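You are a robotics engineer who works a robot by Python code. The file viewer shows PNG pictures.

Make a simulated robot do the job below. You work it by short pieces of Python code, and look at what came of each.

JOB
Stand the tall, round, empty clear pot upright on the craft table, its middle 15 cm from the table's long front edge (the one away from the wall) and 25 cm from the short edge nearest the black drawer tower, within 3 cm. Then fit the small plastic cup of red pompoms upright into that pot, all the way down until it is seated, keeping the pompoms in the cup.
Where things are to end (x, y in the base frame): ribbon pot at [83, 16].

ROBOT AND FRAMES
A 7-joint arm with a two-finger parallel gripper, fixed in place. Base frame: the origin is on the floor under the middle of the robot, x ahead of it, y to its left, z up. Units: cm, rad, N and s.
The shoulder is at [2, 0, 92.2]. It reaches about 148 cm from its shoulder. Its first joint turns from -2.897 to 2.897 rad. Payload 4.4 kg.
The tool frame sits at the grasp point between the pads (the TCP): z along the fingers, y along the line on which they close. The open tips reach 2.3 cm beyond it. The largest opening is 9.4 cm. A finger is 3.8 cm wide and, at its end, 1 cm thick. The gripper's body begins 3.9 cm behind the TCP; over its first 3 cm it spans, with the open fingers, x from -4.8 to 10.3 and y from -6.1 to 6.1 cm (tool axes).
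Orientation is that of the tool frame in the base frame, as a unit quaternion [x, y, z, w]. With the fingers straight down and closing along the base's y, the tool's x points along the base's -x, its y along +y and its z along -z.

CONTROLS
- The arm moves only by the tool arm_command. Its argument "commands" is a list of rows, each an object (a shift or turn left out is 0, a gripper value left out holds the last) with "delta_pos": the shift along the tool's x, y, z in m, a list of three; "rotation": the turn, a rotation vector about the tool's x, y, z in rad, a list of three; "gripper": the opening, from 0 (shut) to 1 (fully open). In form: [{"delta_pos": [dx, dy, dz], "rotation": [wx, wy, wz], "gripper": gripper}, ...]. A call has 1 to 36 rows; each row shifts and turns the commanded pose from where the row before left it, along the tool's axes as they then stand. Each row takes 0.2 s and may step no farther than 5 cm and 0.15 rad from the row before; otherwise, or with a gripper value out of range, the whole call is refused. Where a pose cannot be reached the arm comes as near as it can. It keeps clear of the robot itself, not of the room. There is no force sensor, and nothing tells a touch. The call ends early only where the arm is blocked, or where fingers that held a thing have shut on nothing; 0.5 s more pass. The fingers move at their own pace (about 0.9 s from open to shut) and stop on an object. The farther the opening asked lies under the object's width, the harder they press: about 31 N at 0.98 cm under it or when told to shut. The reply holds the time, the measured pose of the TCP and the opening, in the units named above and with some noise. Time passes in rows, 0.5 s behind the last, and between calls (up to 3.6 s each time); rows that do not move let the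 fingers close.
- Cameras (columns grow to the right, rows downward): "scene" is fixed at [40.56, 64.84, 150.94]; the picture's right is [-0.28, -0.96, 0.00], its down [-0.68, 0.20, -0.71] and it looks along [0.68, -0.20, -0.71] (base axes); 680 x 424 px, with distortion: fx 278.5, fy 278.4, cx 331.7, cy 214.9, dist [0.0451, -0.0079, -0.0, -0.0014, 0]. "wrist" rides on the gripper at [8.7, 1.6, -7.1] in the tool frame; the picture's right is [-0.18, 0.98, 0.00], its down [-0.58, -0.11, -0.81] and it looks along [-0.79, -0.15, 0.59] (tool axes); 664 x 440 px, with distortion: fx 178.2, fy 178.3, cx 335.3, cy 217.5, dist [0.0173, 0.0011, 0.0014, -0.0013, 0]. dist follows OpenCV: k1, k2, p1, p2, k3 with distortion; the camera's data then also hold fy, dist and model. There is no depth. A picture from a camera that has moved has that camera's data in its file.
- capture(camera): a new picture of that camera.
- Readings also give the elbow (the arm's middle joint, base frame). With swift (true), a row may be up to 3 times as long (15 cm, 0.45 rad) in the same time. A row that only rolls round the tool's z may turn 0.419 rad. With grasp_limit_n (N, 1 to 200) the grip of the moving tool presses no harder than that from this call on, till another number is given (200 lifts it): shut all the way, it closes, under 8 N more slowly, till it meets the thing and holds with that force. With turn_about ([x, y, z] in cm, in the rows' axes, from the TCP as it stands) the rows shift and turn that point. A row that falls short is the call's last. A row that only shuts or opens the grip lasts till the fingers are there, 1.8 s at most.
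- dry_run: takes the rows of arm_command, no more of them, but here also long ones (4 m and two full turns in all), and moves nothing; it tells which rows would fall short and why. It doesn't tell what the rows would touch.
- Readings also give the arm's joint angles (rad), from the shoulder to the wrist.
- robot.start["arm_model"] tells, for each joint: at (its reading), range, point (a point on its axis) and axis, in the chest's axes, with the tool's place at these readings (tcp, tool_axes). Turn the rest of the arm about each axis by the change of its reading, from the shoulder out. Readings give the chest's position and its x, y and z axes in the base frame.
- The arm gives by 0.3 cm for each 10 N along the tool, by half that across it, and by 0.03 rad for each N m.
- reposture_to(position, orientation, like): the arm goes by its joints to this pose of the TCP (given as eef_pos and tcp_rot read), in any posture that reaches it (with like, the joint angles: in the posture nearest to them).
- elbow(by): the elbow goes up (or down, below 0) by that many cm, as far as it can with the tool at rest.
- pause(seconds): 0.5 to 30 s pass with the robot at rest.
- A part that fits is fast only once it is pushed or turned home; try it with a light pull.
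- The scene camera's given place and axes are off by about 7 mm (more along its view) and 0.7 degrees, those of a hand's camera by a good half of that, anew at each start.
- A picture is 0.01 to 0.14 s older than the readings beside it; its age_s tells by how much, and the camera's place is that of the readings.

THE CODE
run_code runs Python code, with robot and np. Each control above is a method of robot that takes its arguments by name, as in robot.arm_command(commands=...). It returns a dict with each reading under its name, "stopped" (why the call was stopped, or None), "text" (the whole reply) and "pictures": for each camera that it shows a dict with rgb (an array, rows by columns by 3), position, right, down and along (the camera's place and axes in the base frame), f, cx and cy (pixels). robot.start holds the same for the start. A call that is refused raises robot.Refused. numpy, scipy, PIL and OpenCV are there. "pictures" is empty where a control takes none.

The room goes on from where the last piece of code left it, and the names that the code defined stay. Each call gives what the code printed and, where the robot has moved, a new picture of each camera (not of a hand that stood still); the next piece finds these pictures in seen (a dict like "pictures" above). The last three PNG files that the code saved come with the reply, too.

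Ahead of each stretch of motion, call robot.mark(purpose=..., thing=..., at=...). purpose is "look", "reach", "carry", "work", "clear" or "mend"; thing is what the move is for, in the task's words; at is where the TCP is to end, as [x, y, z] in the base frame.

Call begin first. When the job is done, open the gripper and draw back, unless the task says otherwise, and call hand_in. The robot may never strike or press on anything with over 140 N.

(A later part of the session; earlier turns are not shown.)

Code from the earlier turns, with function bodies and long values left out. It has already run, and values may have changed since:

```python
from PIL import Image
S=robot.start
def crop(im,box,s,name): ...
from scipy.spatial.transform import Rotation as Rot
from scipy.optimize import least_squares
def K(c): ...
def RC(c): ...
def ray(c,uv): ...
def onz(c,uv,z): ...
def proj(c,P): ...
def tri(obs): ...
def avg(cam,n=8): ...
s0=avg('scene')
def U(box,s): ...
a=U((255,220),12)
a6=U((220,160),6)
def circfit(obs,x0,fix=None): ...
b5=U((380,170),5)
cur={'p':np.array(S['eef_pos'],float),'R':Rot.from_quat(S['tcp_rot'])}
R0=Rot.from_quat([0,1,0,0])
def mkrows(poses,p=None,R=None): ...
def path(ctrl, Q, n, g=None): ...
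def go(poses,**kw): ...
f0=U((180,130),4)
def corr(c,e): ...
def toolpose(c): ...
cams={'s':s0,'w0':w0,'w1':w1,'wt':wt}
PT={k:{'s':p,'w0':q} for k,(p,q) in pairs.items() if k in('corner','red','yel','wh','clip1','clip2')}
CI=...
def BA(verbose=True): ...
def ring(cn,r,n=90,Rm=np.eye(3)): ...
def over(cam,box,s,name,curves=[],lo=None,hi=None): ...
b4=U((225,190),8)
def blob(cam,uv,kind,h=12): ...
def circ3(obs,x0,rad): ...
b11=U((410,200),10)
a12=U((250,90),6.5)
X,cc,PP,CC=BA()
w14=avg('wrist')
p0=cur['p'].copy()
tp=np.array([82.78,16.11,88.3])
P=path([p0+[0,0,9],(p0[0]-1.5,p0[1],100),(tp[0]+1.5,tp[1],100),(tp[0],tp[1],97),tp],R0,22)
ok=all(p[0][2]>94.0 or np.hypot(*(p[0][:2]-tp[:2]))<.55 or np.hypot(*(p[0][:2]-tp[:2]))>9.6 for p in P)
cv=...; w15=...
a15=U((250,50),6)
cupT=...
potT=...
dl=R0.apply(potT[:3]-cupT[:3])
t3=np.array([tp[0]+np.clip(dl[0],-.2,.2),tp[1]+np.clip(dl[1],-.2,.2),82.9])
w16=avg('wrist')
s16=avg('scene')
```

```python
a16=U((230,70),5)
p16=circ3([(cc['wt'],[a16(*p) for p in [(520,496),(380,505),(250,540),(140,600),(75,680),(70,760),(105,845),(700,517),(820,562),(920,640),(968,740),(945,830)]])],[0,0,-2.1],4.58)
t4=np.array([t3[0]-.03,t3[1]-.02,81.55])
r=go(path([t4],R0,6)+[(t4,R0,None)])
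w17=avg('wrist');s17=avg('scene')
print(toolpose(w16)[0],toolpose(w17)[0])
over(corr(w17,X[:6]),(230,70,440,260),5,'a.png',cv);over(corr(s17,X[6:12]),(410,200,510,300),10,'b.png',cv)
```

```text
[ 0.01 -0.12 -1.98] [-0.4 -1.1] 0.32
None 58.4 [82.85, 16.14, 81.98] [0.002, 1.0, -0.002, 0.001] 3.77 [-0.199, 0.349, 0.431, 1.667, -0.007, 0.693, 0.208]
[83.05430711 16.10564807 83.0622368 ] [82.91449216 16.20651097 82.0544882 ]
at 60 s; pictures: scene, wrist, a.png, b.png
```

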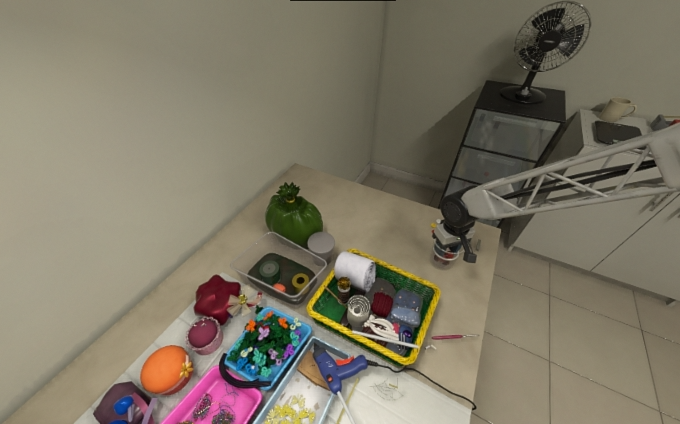

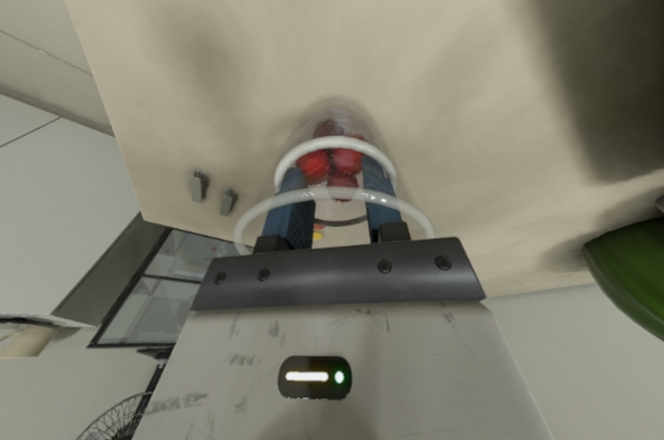

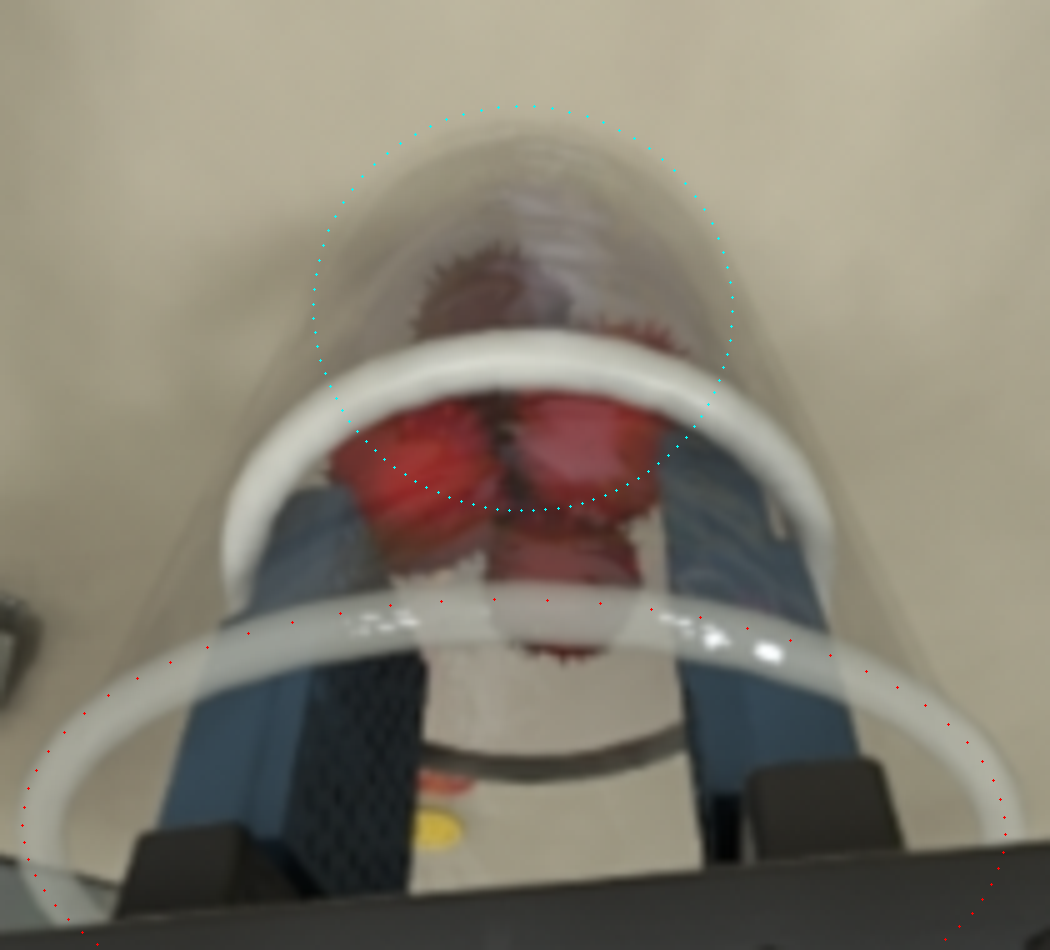

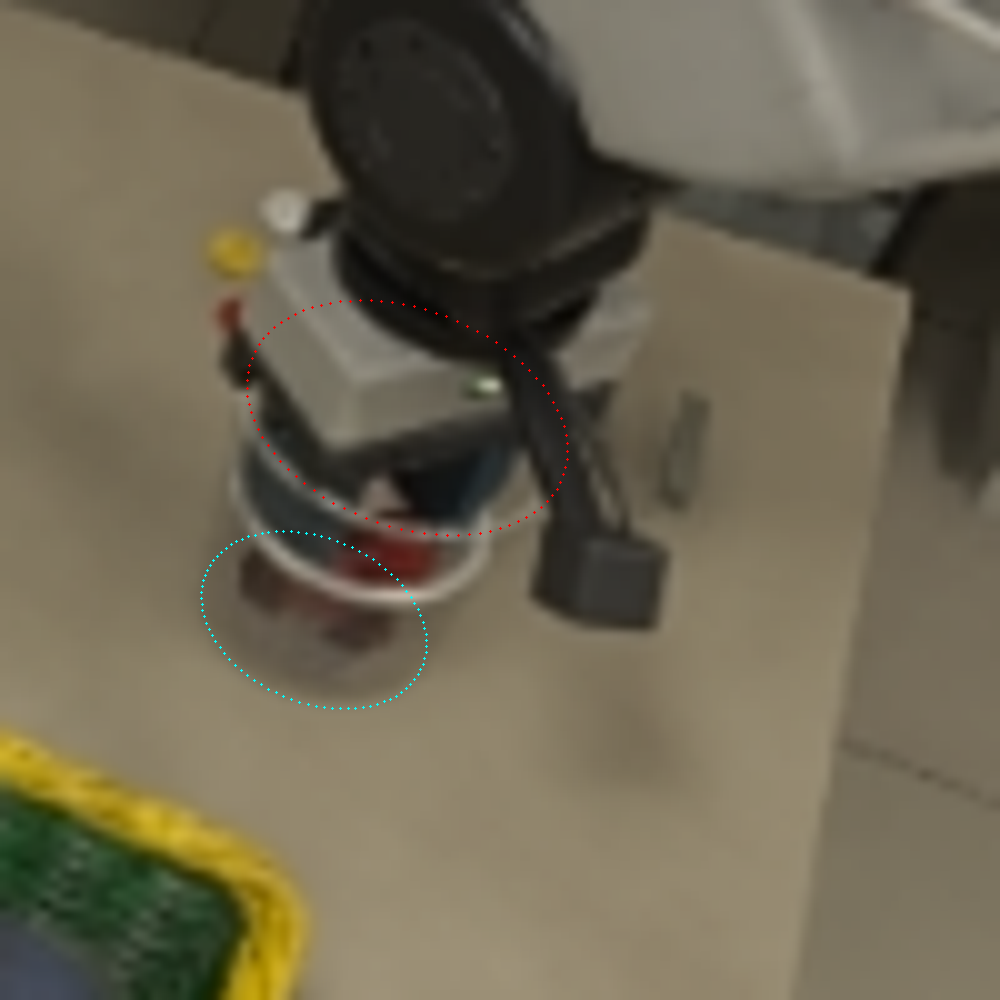

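```python
r17=[a16(*p) for p in [(520,614),(380,623),(250,652),(130,710),(60,780),(43,840),(70,905),(715,637),(830,675),(930,735),(1000,825)]]
p17=circ3([(cc['wt'],r17)],[0,0,-3.1],4.58)
print('cup rim under pot rim',cupT[2]-p17[2],' same if both on table',CC['pot3'][2]-CC['cup'][2])
# FK from joint readings
am=S['arm_model']
def fk(q):
    p=np.array(am['tcp'],float)
    for i in range(6,-1,-1):
        o=np.array(am['point'][i]);p=o+Rot.from_rotvec(np.array(am['axis'][i])*(q[i]-am['at'][i])).apply(p-o)
    return (p+[-.09,-.01,92.25]).round(2)
for q in ([-0.243, 0.211, 0.471, 1.869, -0.007, 0.597, 0.253],[-0.244, 0.183, 0.452, 1.873, -0.007, 0.639, 0.255],[-0.197, 0.304, 0.393, 1.674, -0.005, 0.778, 0.206],[-0.197, 0.344, 0.424, 1.667, -0.007, 0.712, 0.208],[-0.199, 0.349, 0.431, 1.667, -0.007, 0.693, 0.208]):print(fk(q))
over(avg('wrist',16),(255,80,415,220),7,'a.png',[],70,190)
```

```text
[-0.16 -0.09 -3.03] [-0.9 -2.1] 0.32
cup rim under pot rim 4.3421836339127475  same if both on table 4.769341472465541
[70.73 16.99 81.65]
[70.76 17.06 84.7 ]
[82.74 16.07 88.21]
[82.87 16.07 83.  ]
[82.84 16.24 82.09]
at 63 s; pictures: a.png
```

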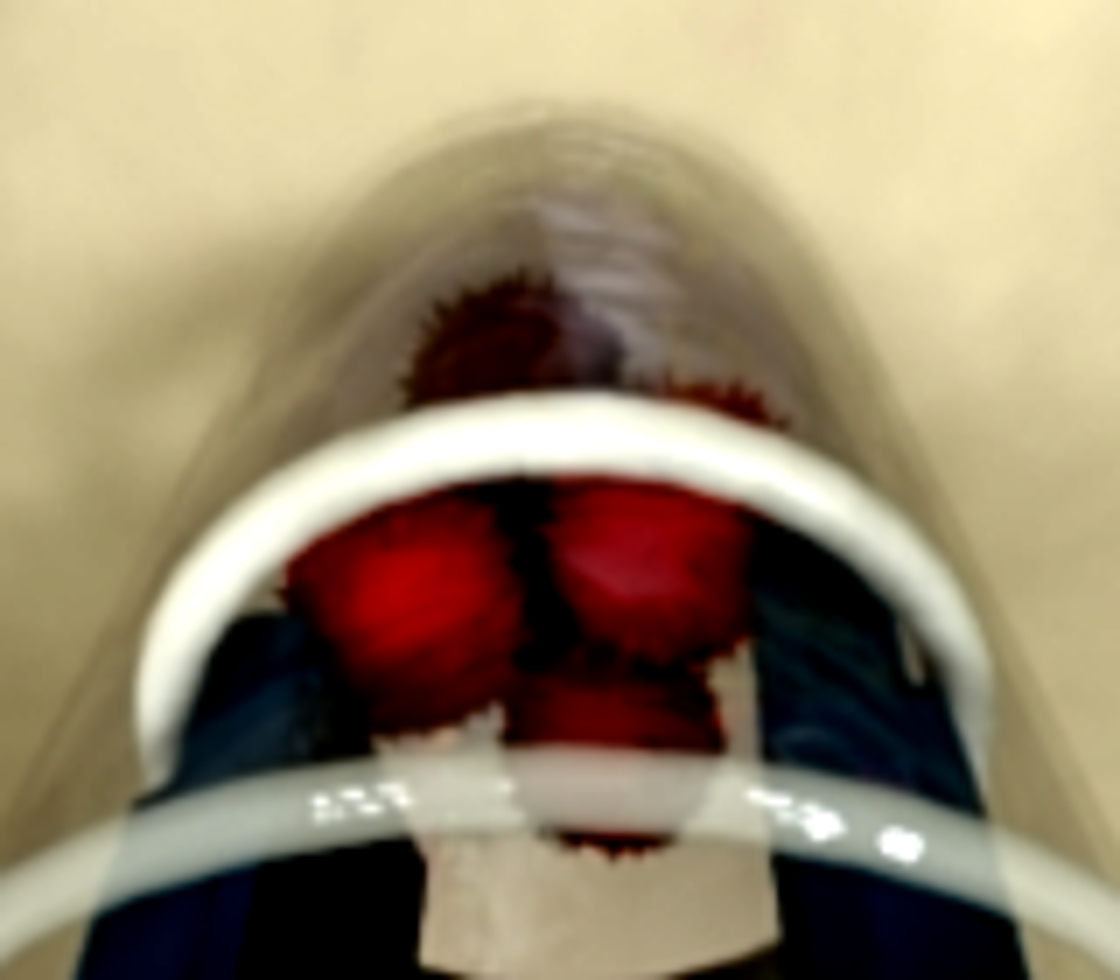

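```python
robot.mark(purpose='work',thing='small plastic cup of red pompoms',at=[82.9,16.1,81.9])
t5=t4-[0,0,.25]
r=go([(t5,R0,None),(t5,R0,None)])
w18=avg('wrist',3)
r=go(path([np.array([t4[0],t4[1],82.5])],R0,4))
w19=avg('wrist',3)
Image.fromarray(np.hstack([w['rgb'][80:265,180:445] for w in (w17,w18,w19)])).resize((265*6,370),Image.BICUBIC).save('a.png')
crop(w18['rgb'],(230,70,440,260),5,'b.png');crop(w19['rgb'],(230,70,440,260),5,'c.png')
```

```text
None 63.8 [82.88, 16.15, 81.96] [0.001, 1.0, 0.0, 0.001] 3.77 [-0.197, 0.351, 0.431, 1.667, 0.0, 0.693, 0.202]
None 65.3 [82.99, 16.27, 82.58] [0.002, 1.0, -0.002, -0.001] 3.79 [-0.199, 0.346, 0.428, 1.669, -0.005, 0.703, 0.208]
at 66 s; pictures: scene, wrist, a.png, b.png, c.png
```

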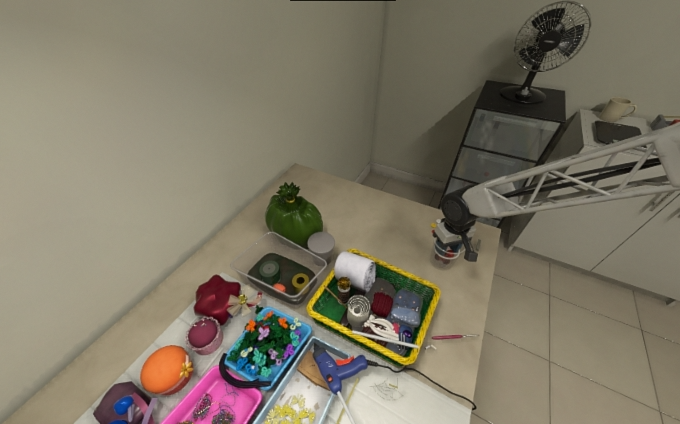

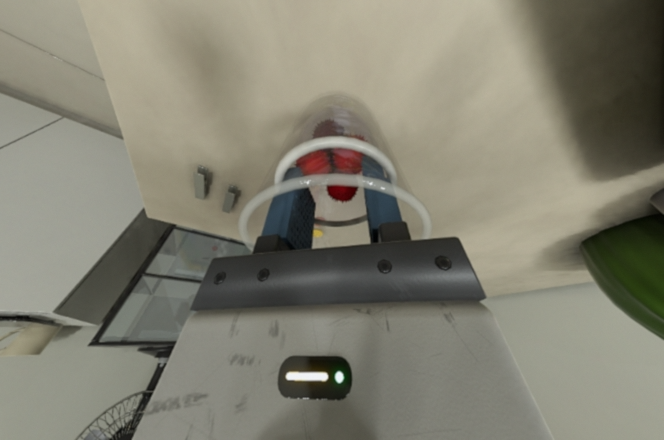

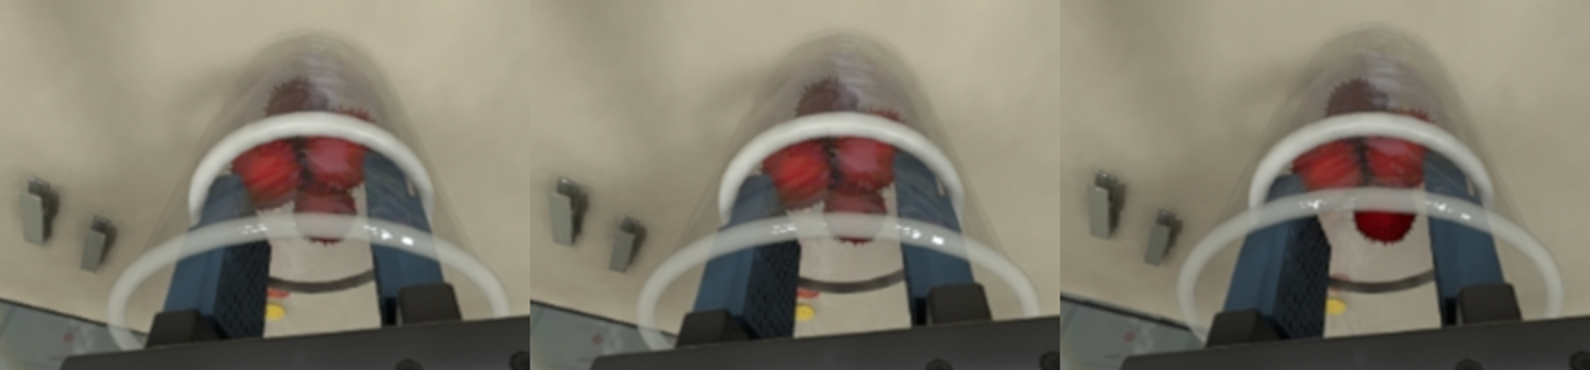

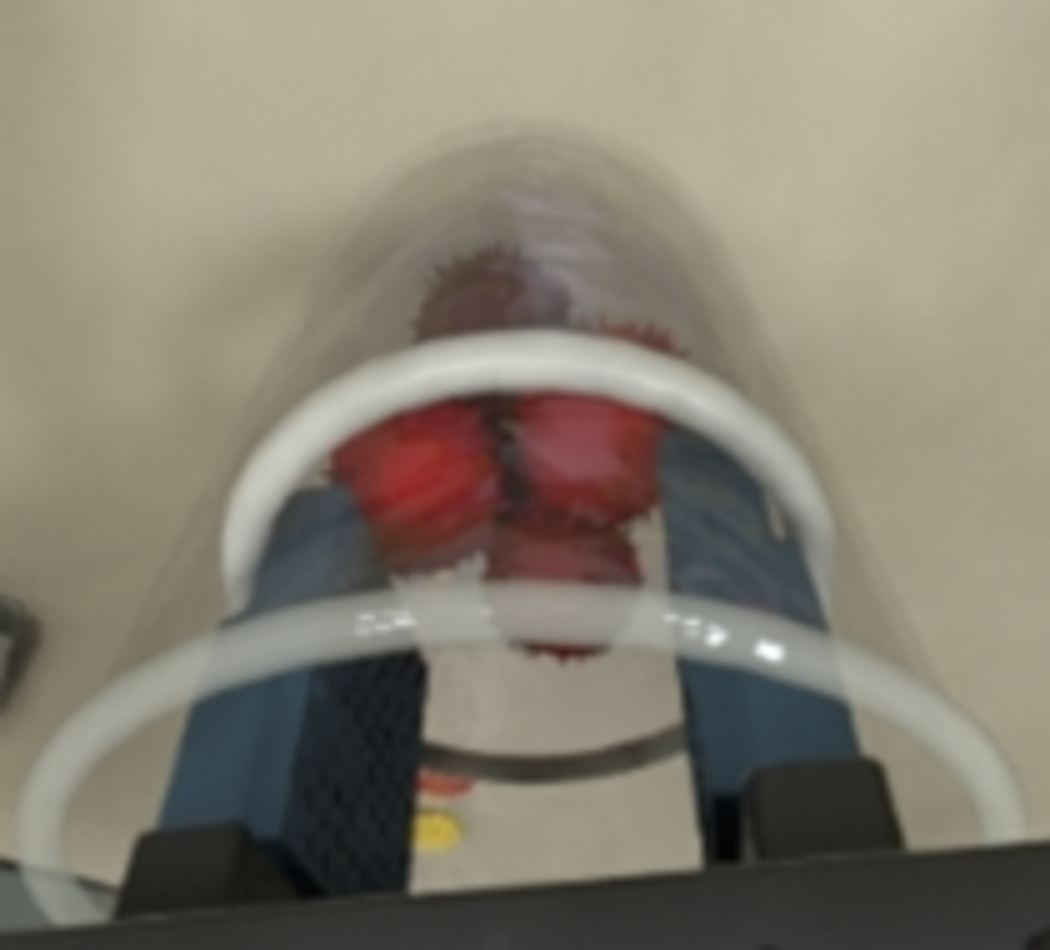

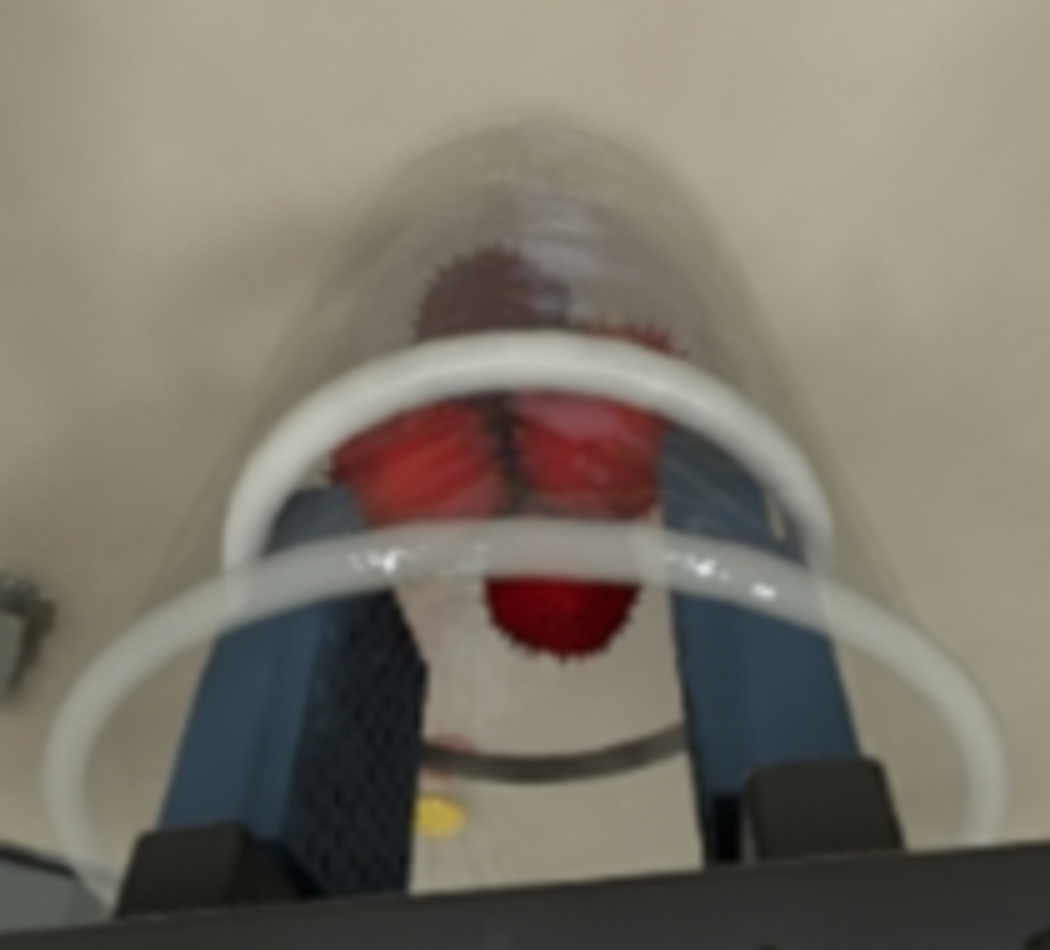

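```python
def ony(c_,uv,y):
    d=ray(c_,uv);o=c_['position'];return (o+d*(y-o[1])/d[1]).round(2)
for n,p in [('step',(1075,160)),('blk1 lo',(1205,338)),('blk1 hi',(1257,428)),('blk2 lo',(1240,450)),('blk2 hi',(1302,563))]:print(n,ony(cc['wt'],f0(*p),6.1))
for n,p in [('L blk1 lo',(105,450)),('L blk1 hi',(65,527)),('L blk2 lo',(80,542)),('L blk2 hi',(36,637))]:print(n,ony(cc['wt'],f0(*p),-6.1))
for n,p,q in [('body lo',(1112,428),(128,516)),('body hi',(1223,672),(41,716))]:
    o=least_squares(lambda x:np.r_[proj(cc['wt'],x)[0]-f0(*p),proj(cc['wt'],x*[1,-1,1])[0]-f0(*q)],[3,4.5,-4]);print(n,o.x.round(2),o.fun.round(1))
# sub-pixel place of the cup rim in the hand
def edge(w,c0,c1,r0,r1):
    g=w['rgb'][r0:r1,c0:c1,1].astype(float).mean(1);d=np.abs(np.diff(g));d=np.clip(d-.3*d.max(),0,None);return round(r0+.5+(d*np.arange(len(d))).sum()/d.sum(),2)
for n,w in [('14',w14),('15',w15),('16',w16),('17',w17),('18',w18),('19',w19)]:
    print(n,edge(w,322,334,131,141),edge(w,335,350,144,154),edge(w,333,342,217,224),edge(w,333,342,223,230))
```

```text
step [1.51 6.1  0.4 ]
blk1 lo [ 1.85  6.1  -2.67]
blk1 hi [ 1.81  6.1  -3.64]
blk2 lo [ 1.47  6.1  -3.68]
blk2 hi [ 1.42  6.1  -4.72]
L blk1 lo [ 1.88 -6.1  -2.63]
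L blk1 hi [ 1.9  -6.1  -3.63]
L blk2 lo [ 1.65 -6.1  -3.71]
L blk2 hi [ 1.63 -6.1  -4.75]
body lo [ 2.59  4.58 -3.92] [-0.  -0.   0.   0.1]
body hi [ 2.56  4.58 -5.74] [-0.  -0.6  0.   0.8]
14 135.47 147.1 220.66 226.13
15 135.54 147.29 220.66 226.14
16 135.78 147.09 220.64 226.12
17 136.05 147.43 220.62 226.13
18 136.27 147.51 220.72 226.16
19 136.29 147.2 220.72 226.17
at 66 s; pictures: none, as the robot has not moved
```

```python
robot.mark(purpose='work',thing='small plastic cup of red pompoms',at=[82.9,16.1,81.9])
z=lambda h:(np.array([t4[0],t4[1],h]),R0,None)
r=go([z(h) for h in (82.25,81.95,81.65,81.35,81.15,81.15)])
w20=avg('wrist',2)
robot.mark(purpose='clear',thing='small plastic cup of red pompoms',at=[82.9,16.1,91])
r=go([z(81.6),z(81.92),z(81.92),(z(81.92)[0],R0,0.26)])
w21=avg('wrist',3)
crop(w20['rgb'],(230,70,440,260),4,'b.png');crop(w21['rgb'],(230,70,440,260),4,'c.png')
```

```text
None 67.0 [83.06, 16.14, 82.03] [0.001, 1.0, -0.002, 0.001] 3.79 [-0.199, 0.351, 0.431, 1.665, -0.007, 0.693, 0.208]
None 69.3 [82.94, 16.19, 82.1] [0.002, 1.0, -0.001, -0.002] 2.62 [-0.199, 0.351, 0.433, 1.665, -0.003, 0.696, 0.204]
at 69 s; pictures: scene, wrist, b.png, c.png
```

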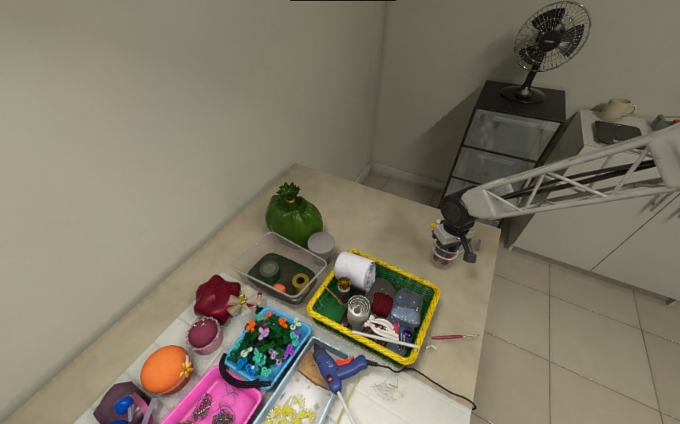

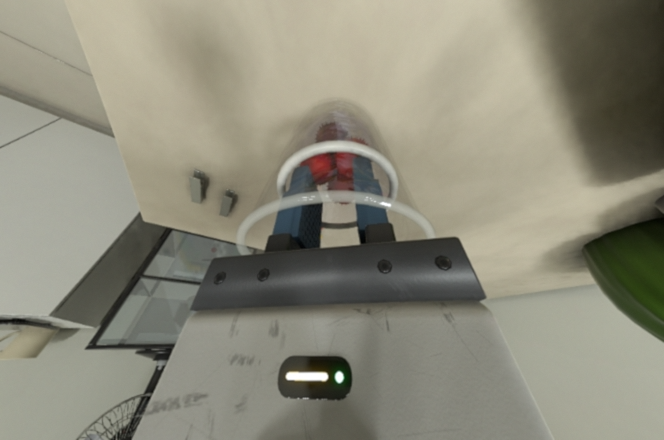

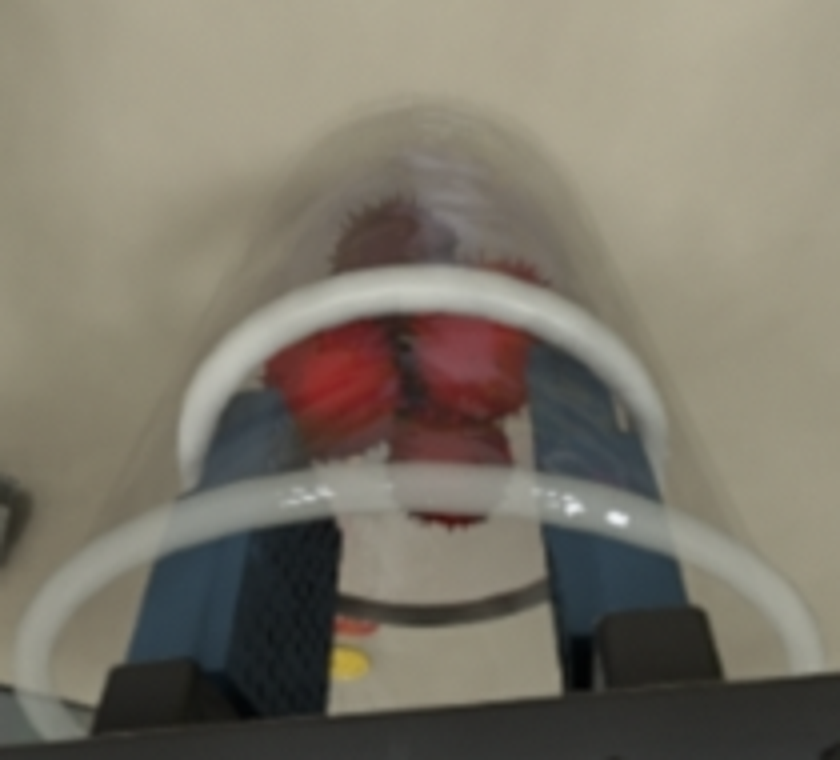

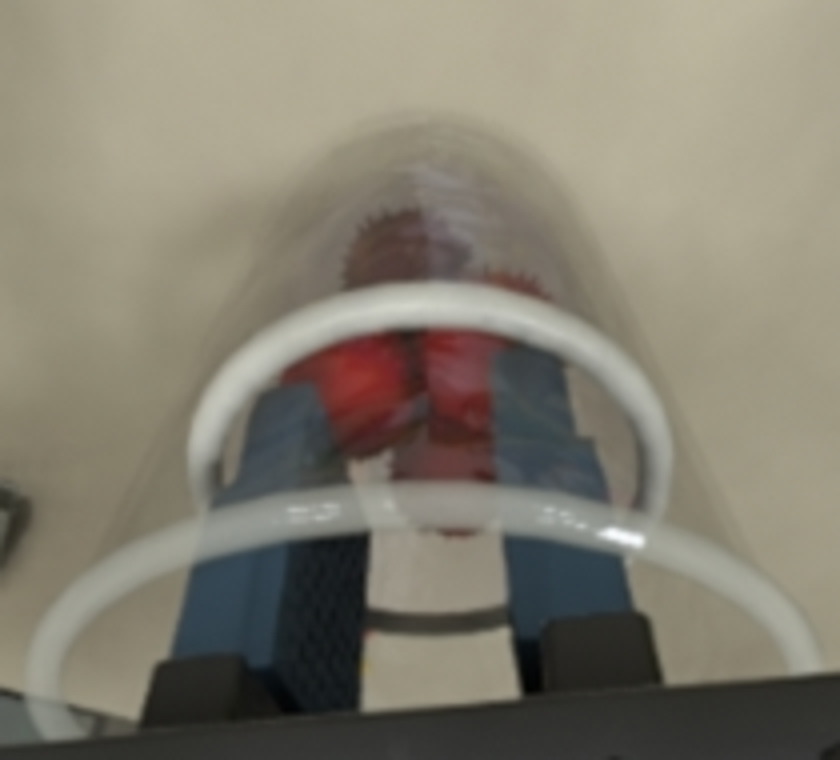

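```python
robot.mark(purpose='clear',thing='small plastic cup of red pompoms',at=[79,13,102])
x,y=t4[0]+.12,t4[1]+.05
P=[(np.array([x,y,h]),R0,None) for h in (82.4,83.3,84.7,86.4,88.3,90.3,92.3)]
P+=[(np.array(p),R0,1.0) for p in [(x-.2,y-.1,94.4),(x-.8,y-.6,96.5),(x-1.7,y-1.3,98.5),(x-2.7,y-2.1,100.2),(x-3.5,y-2.8,101.4),(79,13,102),(79,13,102)]]
r=go(P)
w22=avg('wrist');s22=avg('scene')
crop(w22['rgb'],(300,55,430,185),8,'a.png');crop(s22['rgb'],(410,200,510,300),10,'b.png')
Image.fromarray(np.vstack([s0['rgb'][160:424,80:520],s22['rgb'][160:424,80:520]])).resize((1100,1320),Image.BICUBIC).save('c.png')
```

```text
None 72.4 [78.9, 13.13, 102.01] [0.001, 1.0, 0.0, 0.002] 9.36 [-0.169, 0.145, 0.344, 1.724, -0.002, 0.925, 0.175]
at 72 s; pictures: scene, wrist, a.png, b.png, c.png
```

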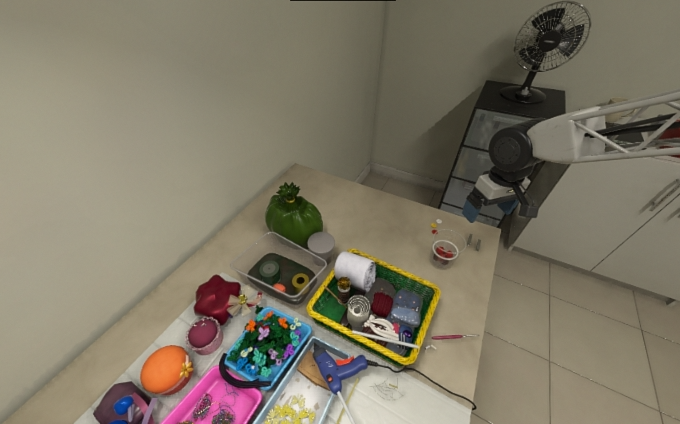

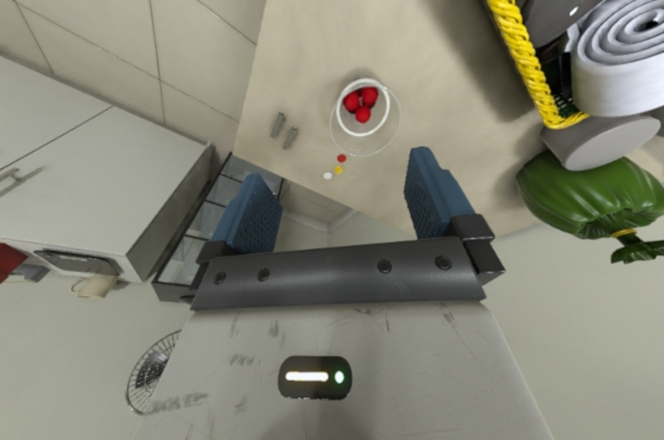

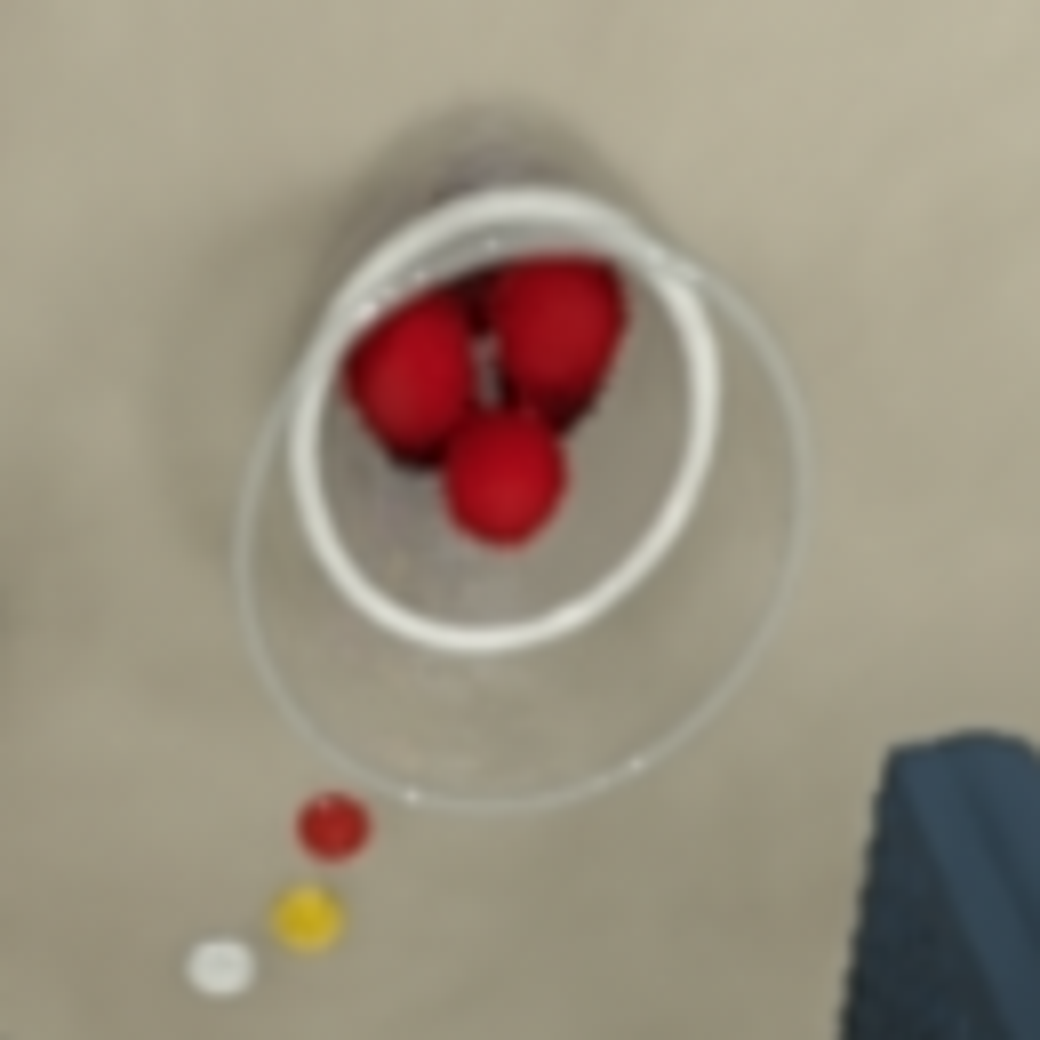

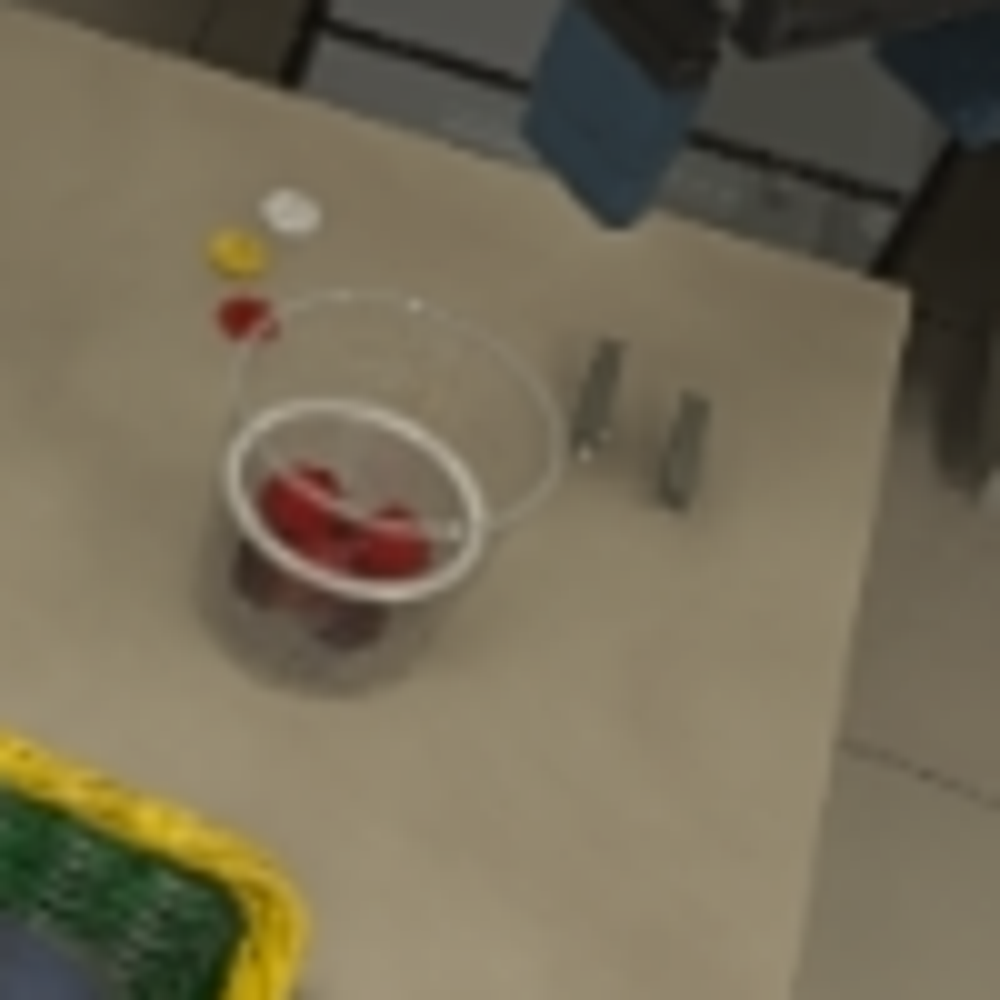

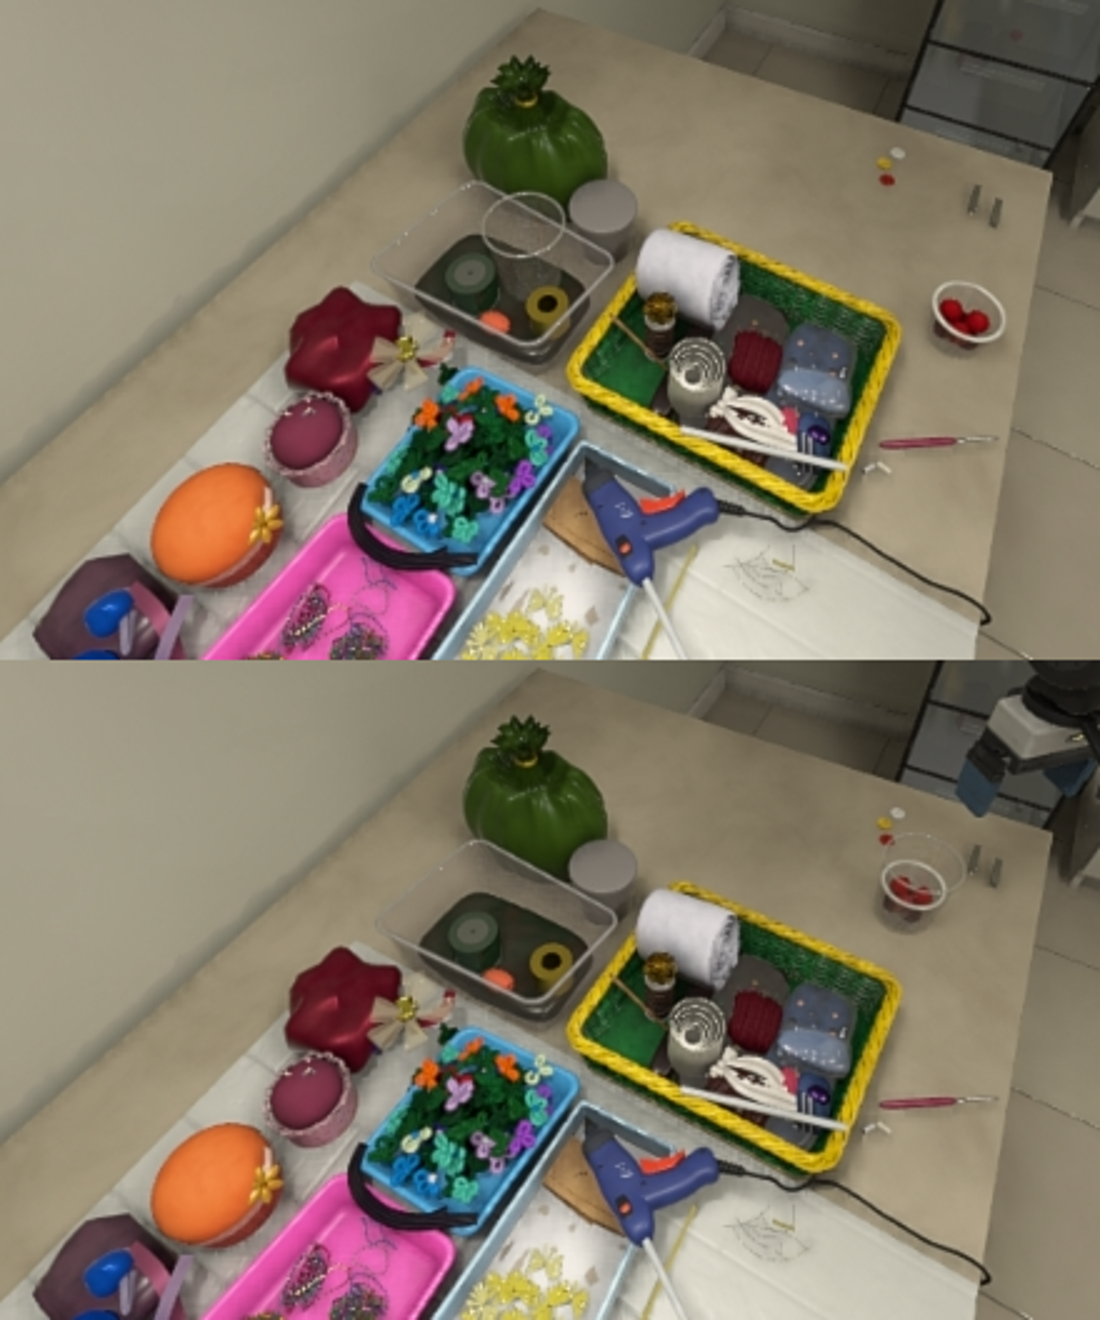

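```python
a22=U((300,55),8)
cams['w22']=w22
for k,p in [('red',(333,827)),('yel',(309,919)),('wh',(221,967))]:PT[k]['w22']=a22(*p)
CI['potF']=({'w22':[a22(*p) for p in [(492,245),(420,275),(270,435),(240,560),(290,715),(412,796),(510,807),(636,765),(760,630),(805,470),(750,315)]],'s':[b11(*p) for p in [(345,293),(414,304),(510,360),(560,440),(520,512),(450,530),(265,322)]]},[83,16,85,4.58])
CI['cupF']=({'w22':[a22(*p) for p in [(530,203),(440,228),(305,440),(335,560),(400,622),(480,640),(570,615),(660,535),(706,400),(685,300)]],'s':[b11(*p) for p in [(325,406),(260,425),(233,470),(260,535),(320,578),(385,595),(450,575),(477,525),(445,465),(385,420)]]},[83,16,80.7,3.66])
X,cc,PP,CC=BA()
for k in('potF','cupF'):circ3([(cc[c_],p) for c_,p in CI[k][0].items()],CC[k][:3],CC[k][3])
C0=PP['corner'];F=onz(cc['s'],b5(497,945),C0[2]);B=onz(cc['s'],a6(453,18),C0[2])
u=(F-C0)[:2];u/=np.linalg.norm(u);v=(B-C0)[:2];v/=np.linalg.norm(v);d=CC['potF'][:2]-C0[:2]
print('from front',abs(u[0]*d[1]-u[1]*d[0]),'from short',abs(v[0]*d[1]-v[1]*d[0]))
print('tub shift',onz(cc['s'],b4(352,627),PP['spool'][2])-onz(cc['s'],a(158,590),PP['spool'][2]))
```

```text
rms 0.93 [ 0.091 -0.041  0.384 -0.003 -0.006  0.005 -0.237 -0.308 -0.364 -0.006 -0.007  0.011  1.806  2.211  2.543 -0.019 -7.423]
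corner [ 89.49 -12.28  74.37] [0.12 0.12 0.15]
red [94.89 11.32 74.58] [0.1  0.06 0.12]
yel [97.84 10.12 74.6 ] [0.1  0.07 0.12]
wh [99.14  7.02 74.61] [0.1  0.06 0.12]
clip1 [88.11  1.78 74.74] [0.17 0.11 0.25]
clip2 [85.19  0.44 74.68] [0.16 0.11 0.25]
spool [90.35 70.75 82.77] [0.09 0.1  0.15]
pA [72.36 17.35 78.07] [0.09 0.04 0.14]
pB [70.16 15.48 77.96] [0.09 0.05 0.16]
pC [69.64 18.2  77.92] [0.09 0.04 0.15]
cup [70.79 17.03 80.25  3.66] [0.08 0.04 0.12 0.02]
pot [91.4  63.63 88.21  4.58] [0.08 0.05 0.11 0.02]
lid [95.62 53.43 82.94  4.34] [0.1  0.07 0.15 0.04]
pot2 [83.73 11.12 84.97  4.59] [0.1  0.05 0.14 0.04]
pot3 [82.83 16.11 85.02  4.55] [0.1  0.05 0.12 0.04]
potF [83.14 16.24 84.94  4.6 ] [0.13 0.06 0.22 0.05]
cupF [83.14 16.37 80.64  3.65] [0.11 0.06 0.18 0.03]
[83.12 16.27 84.97] [-1.5  0.3] 0.24
[83.14 16.37 80.65] [-0.1 -0.2] 0.18
from front 15.61084582298199 from short 24.67861714906796
tub shift [ 0.20312008 -0.26579402  0.        ]
at 72 s; pictures: none, as the robot has not moved
```

Request:
hand_in()

```text
Handed in.
```

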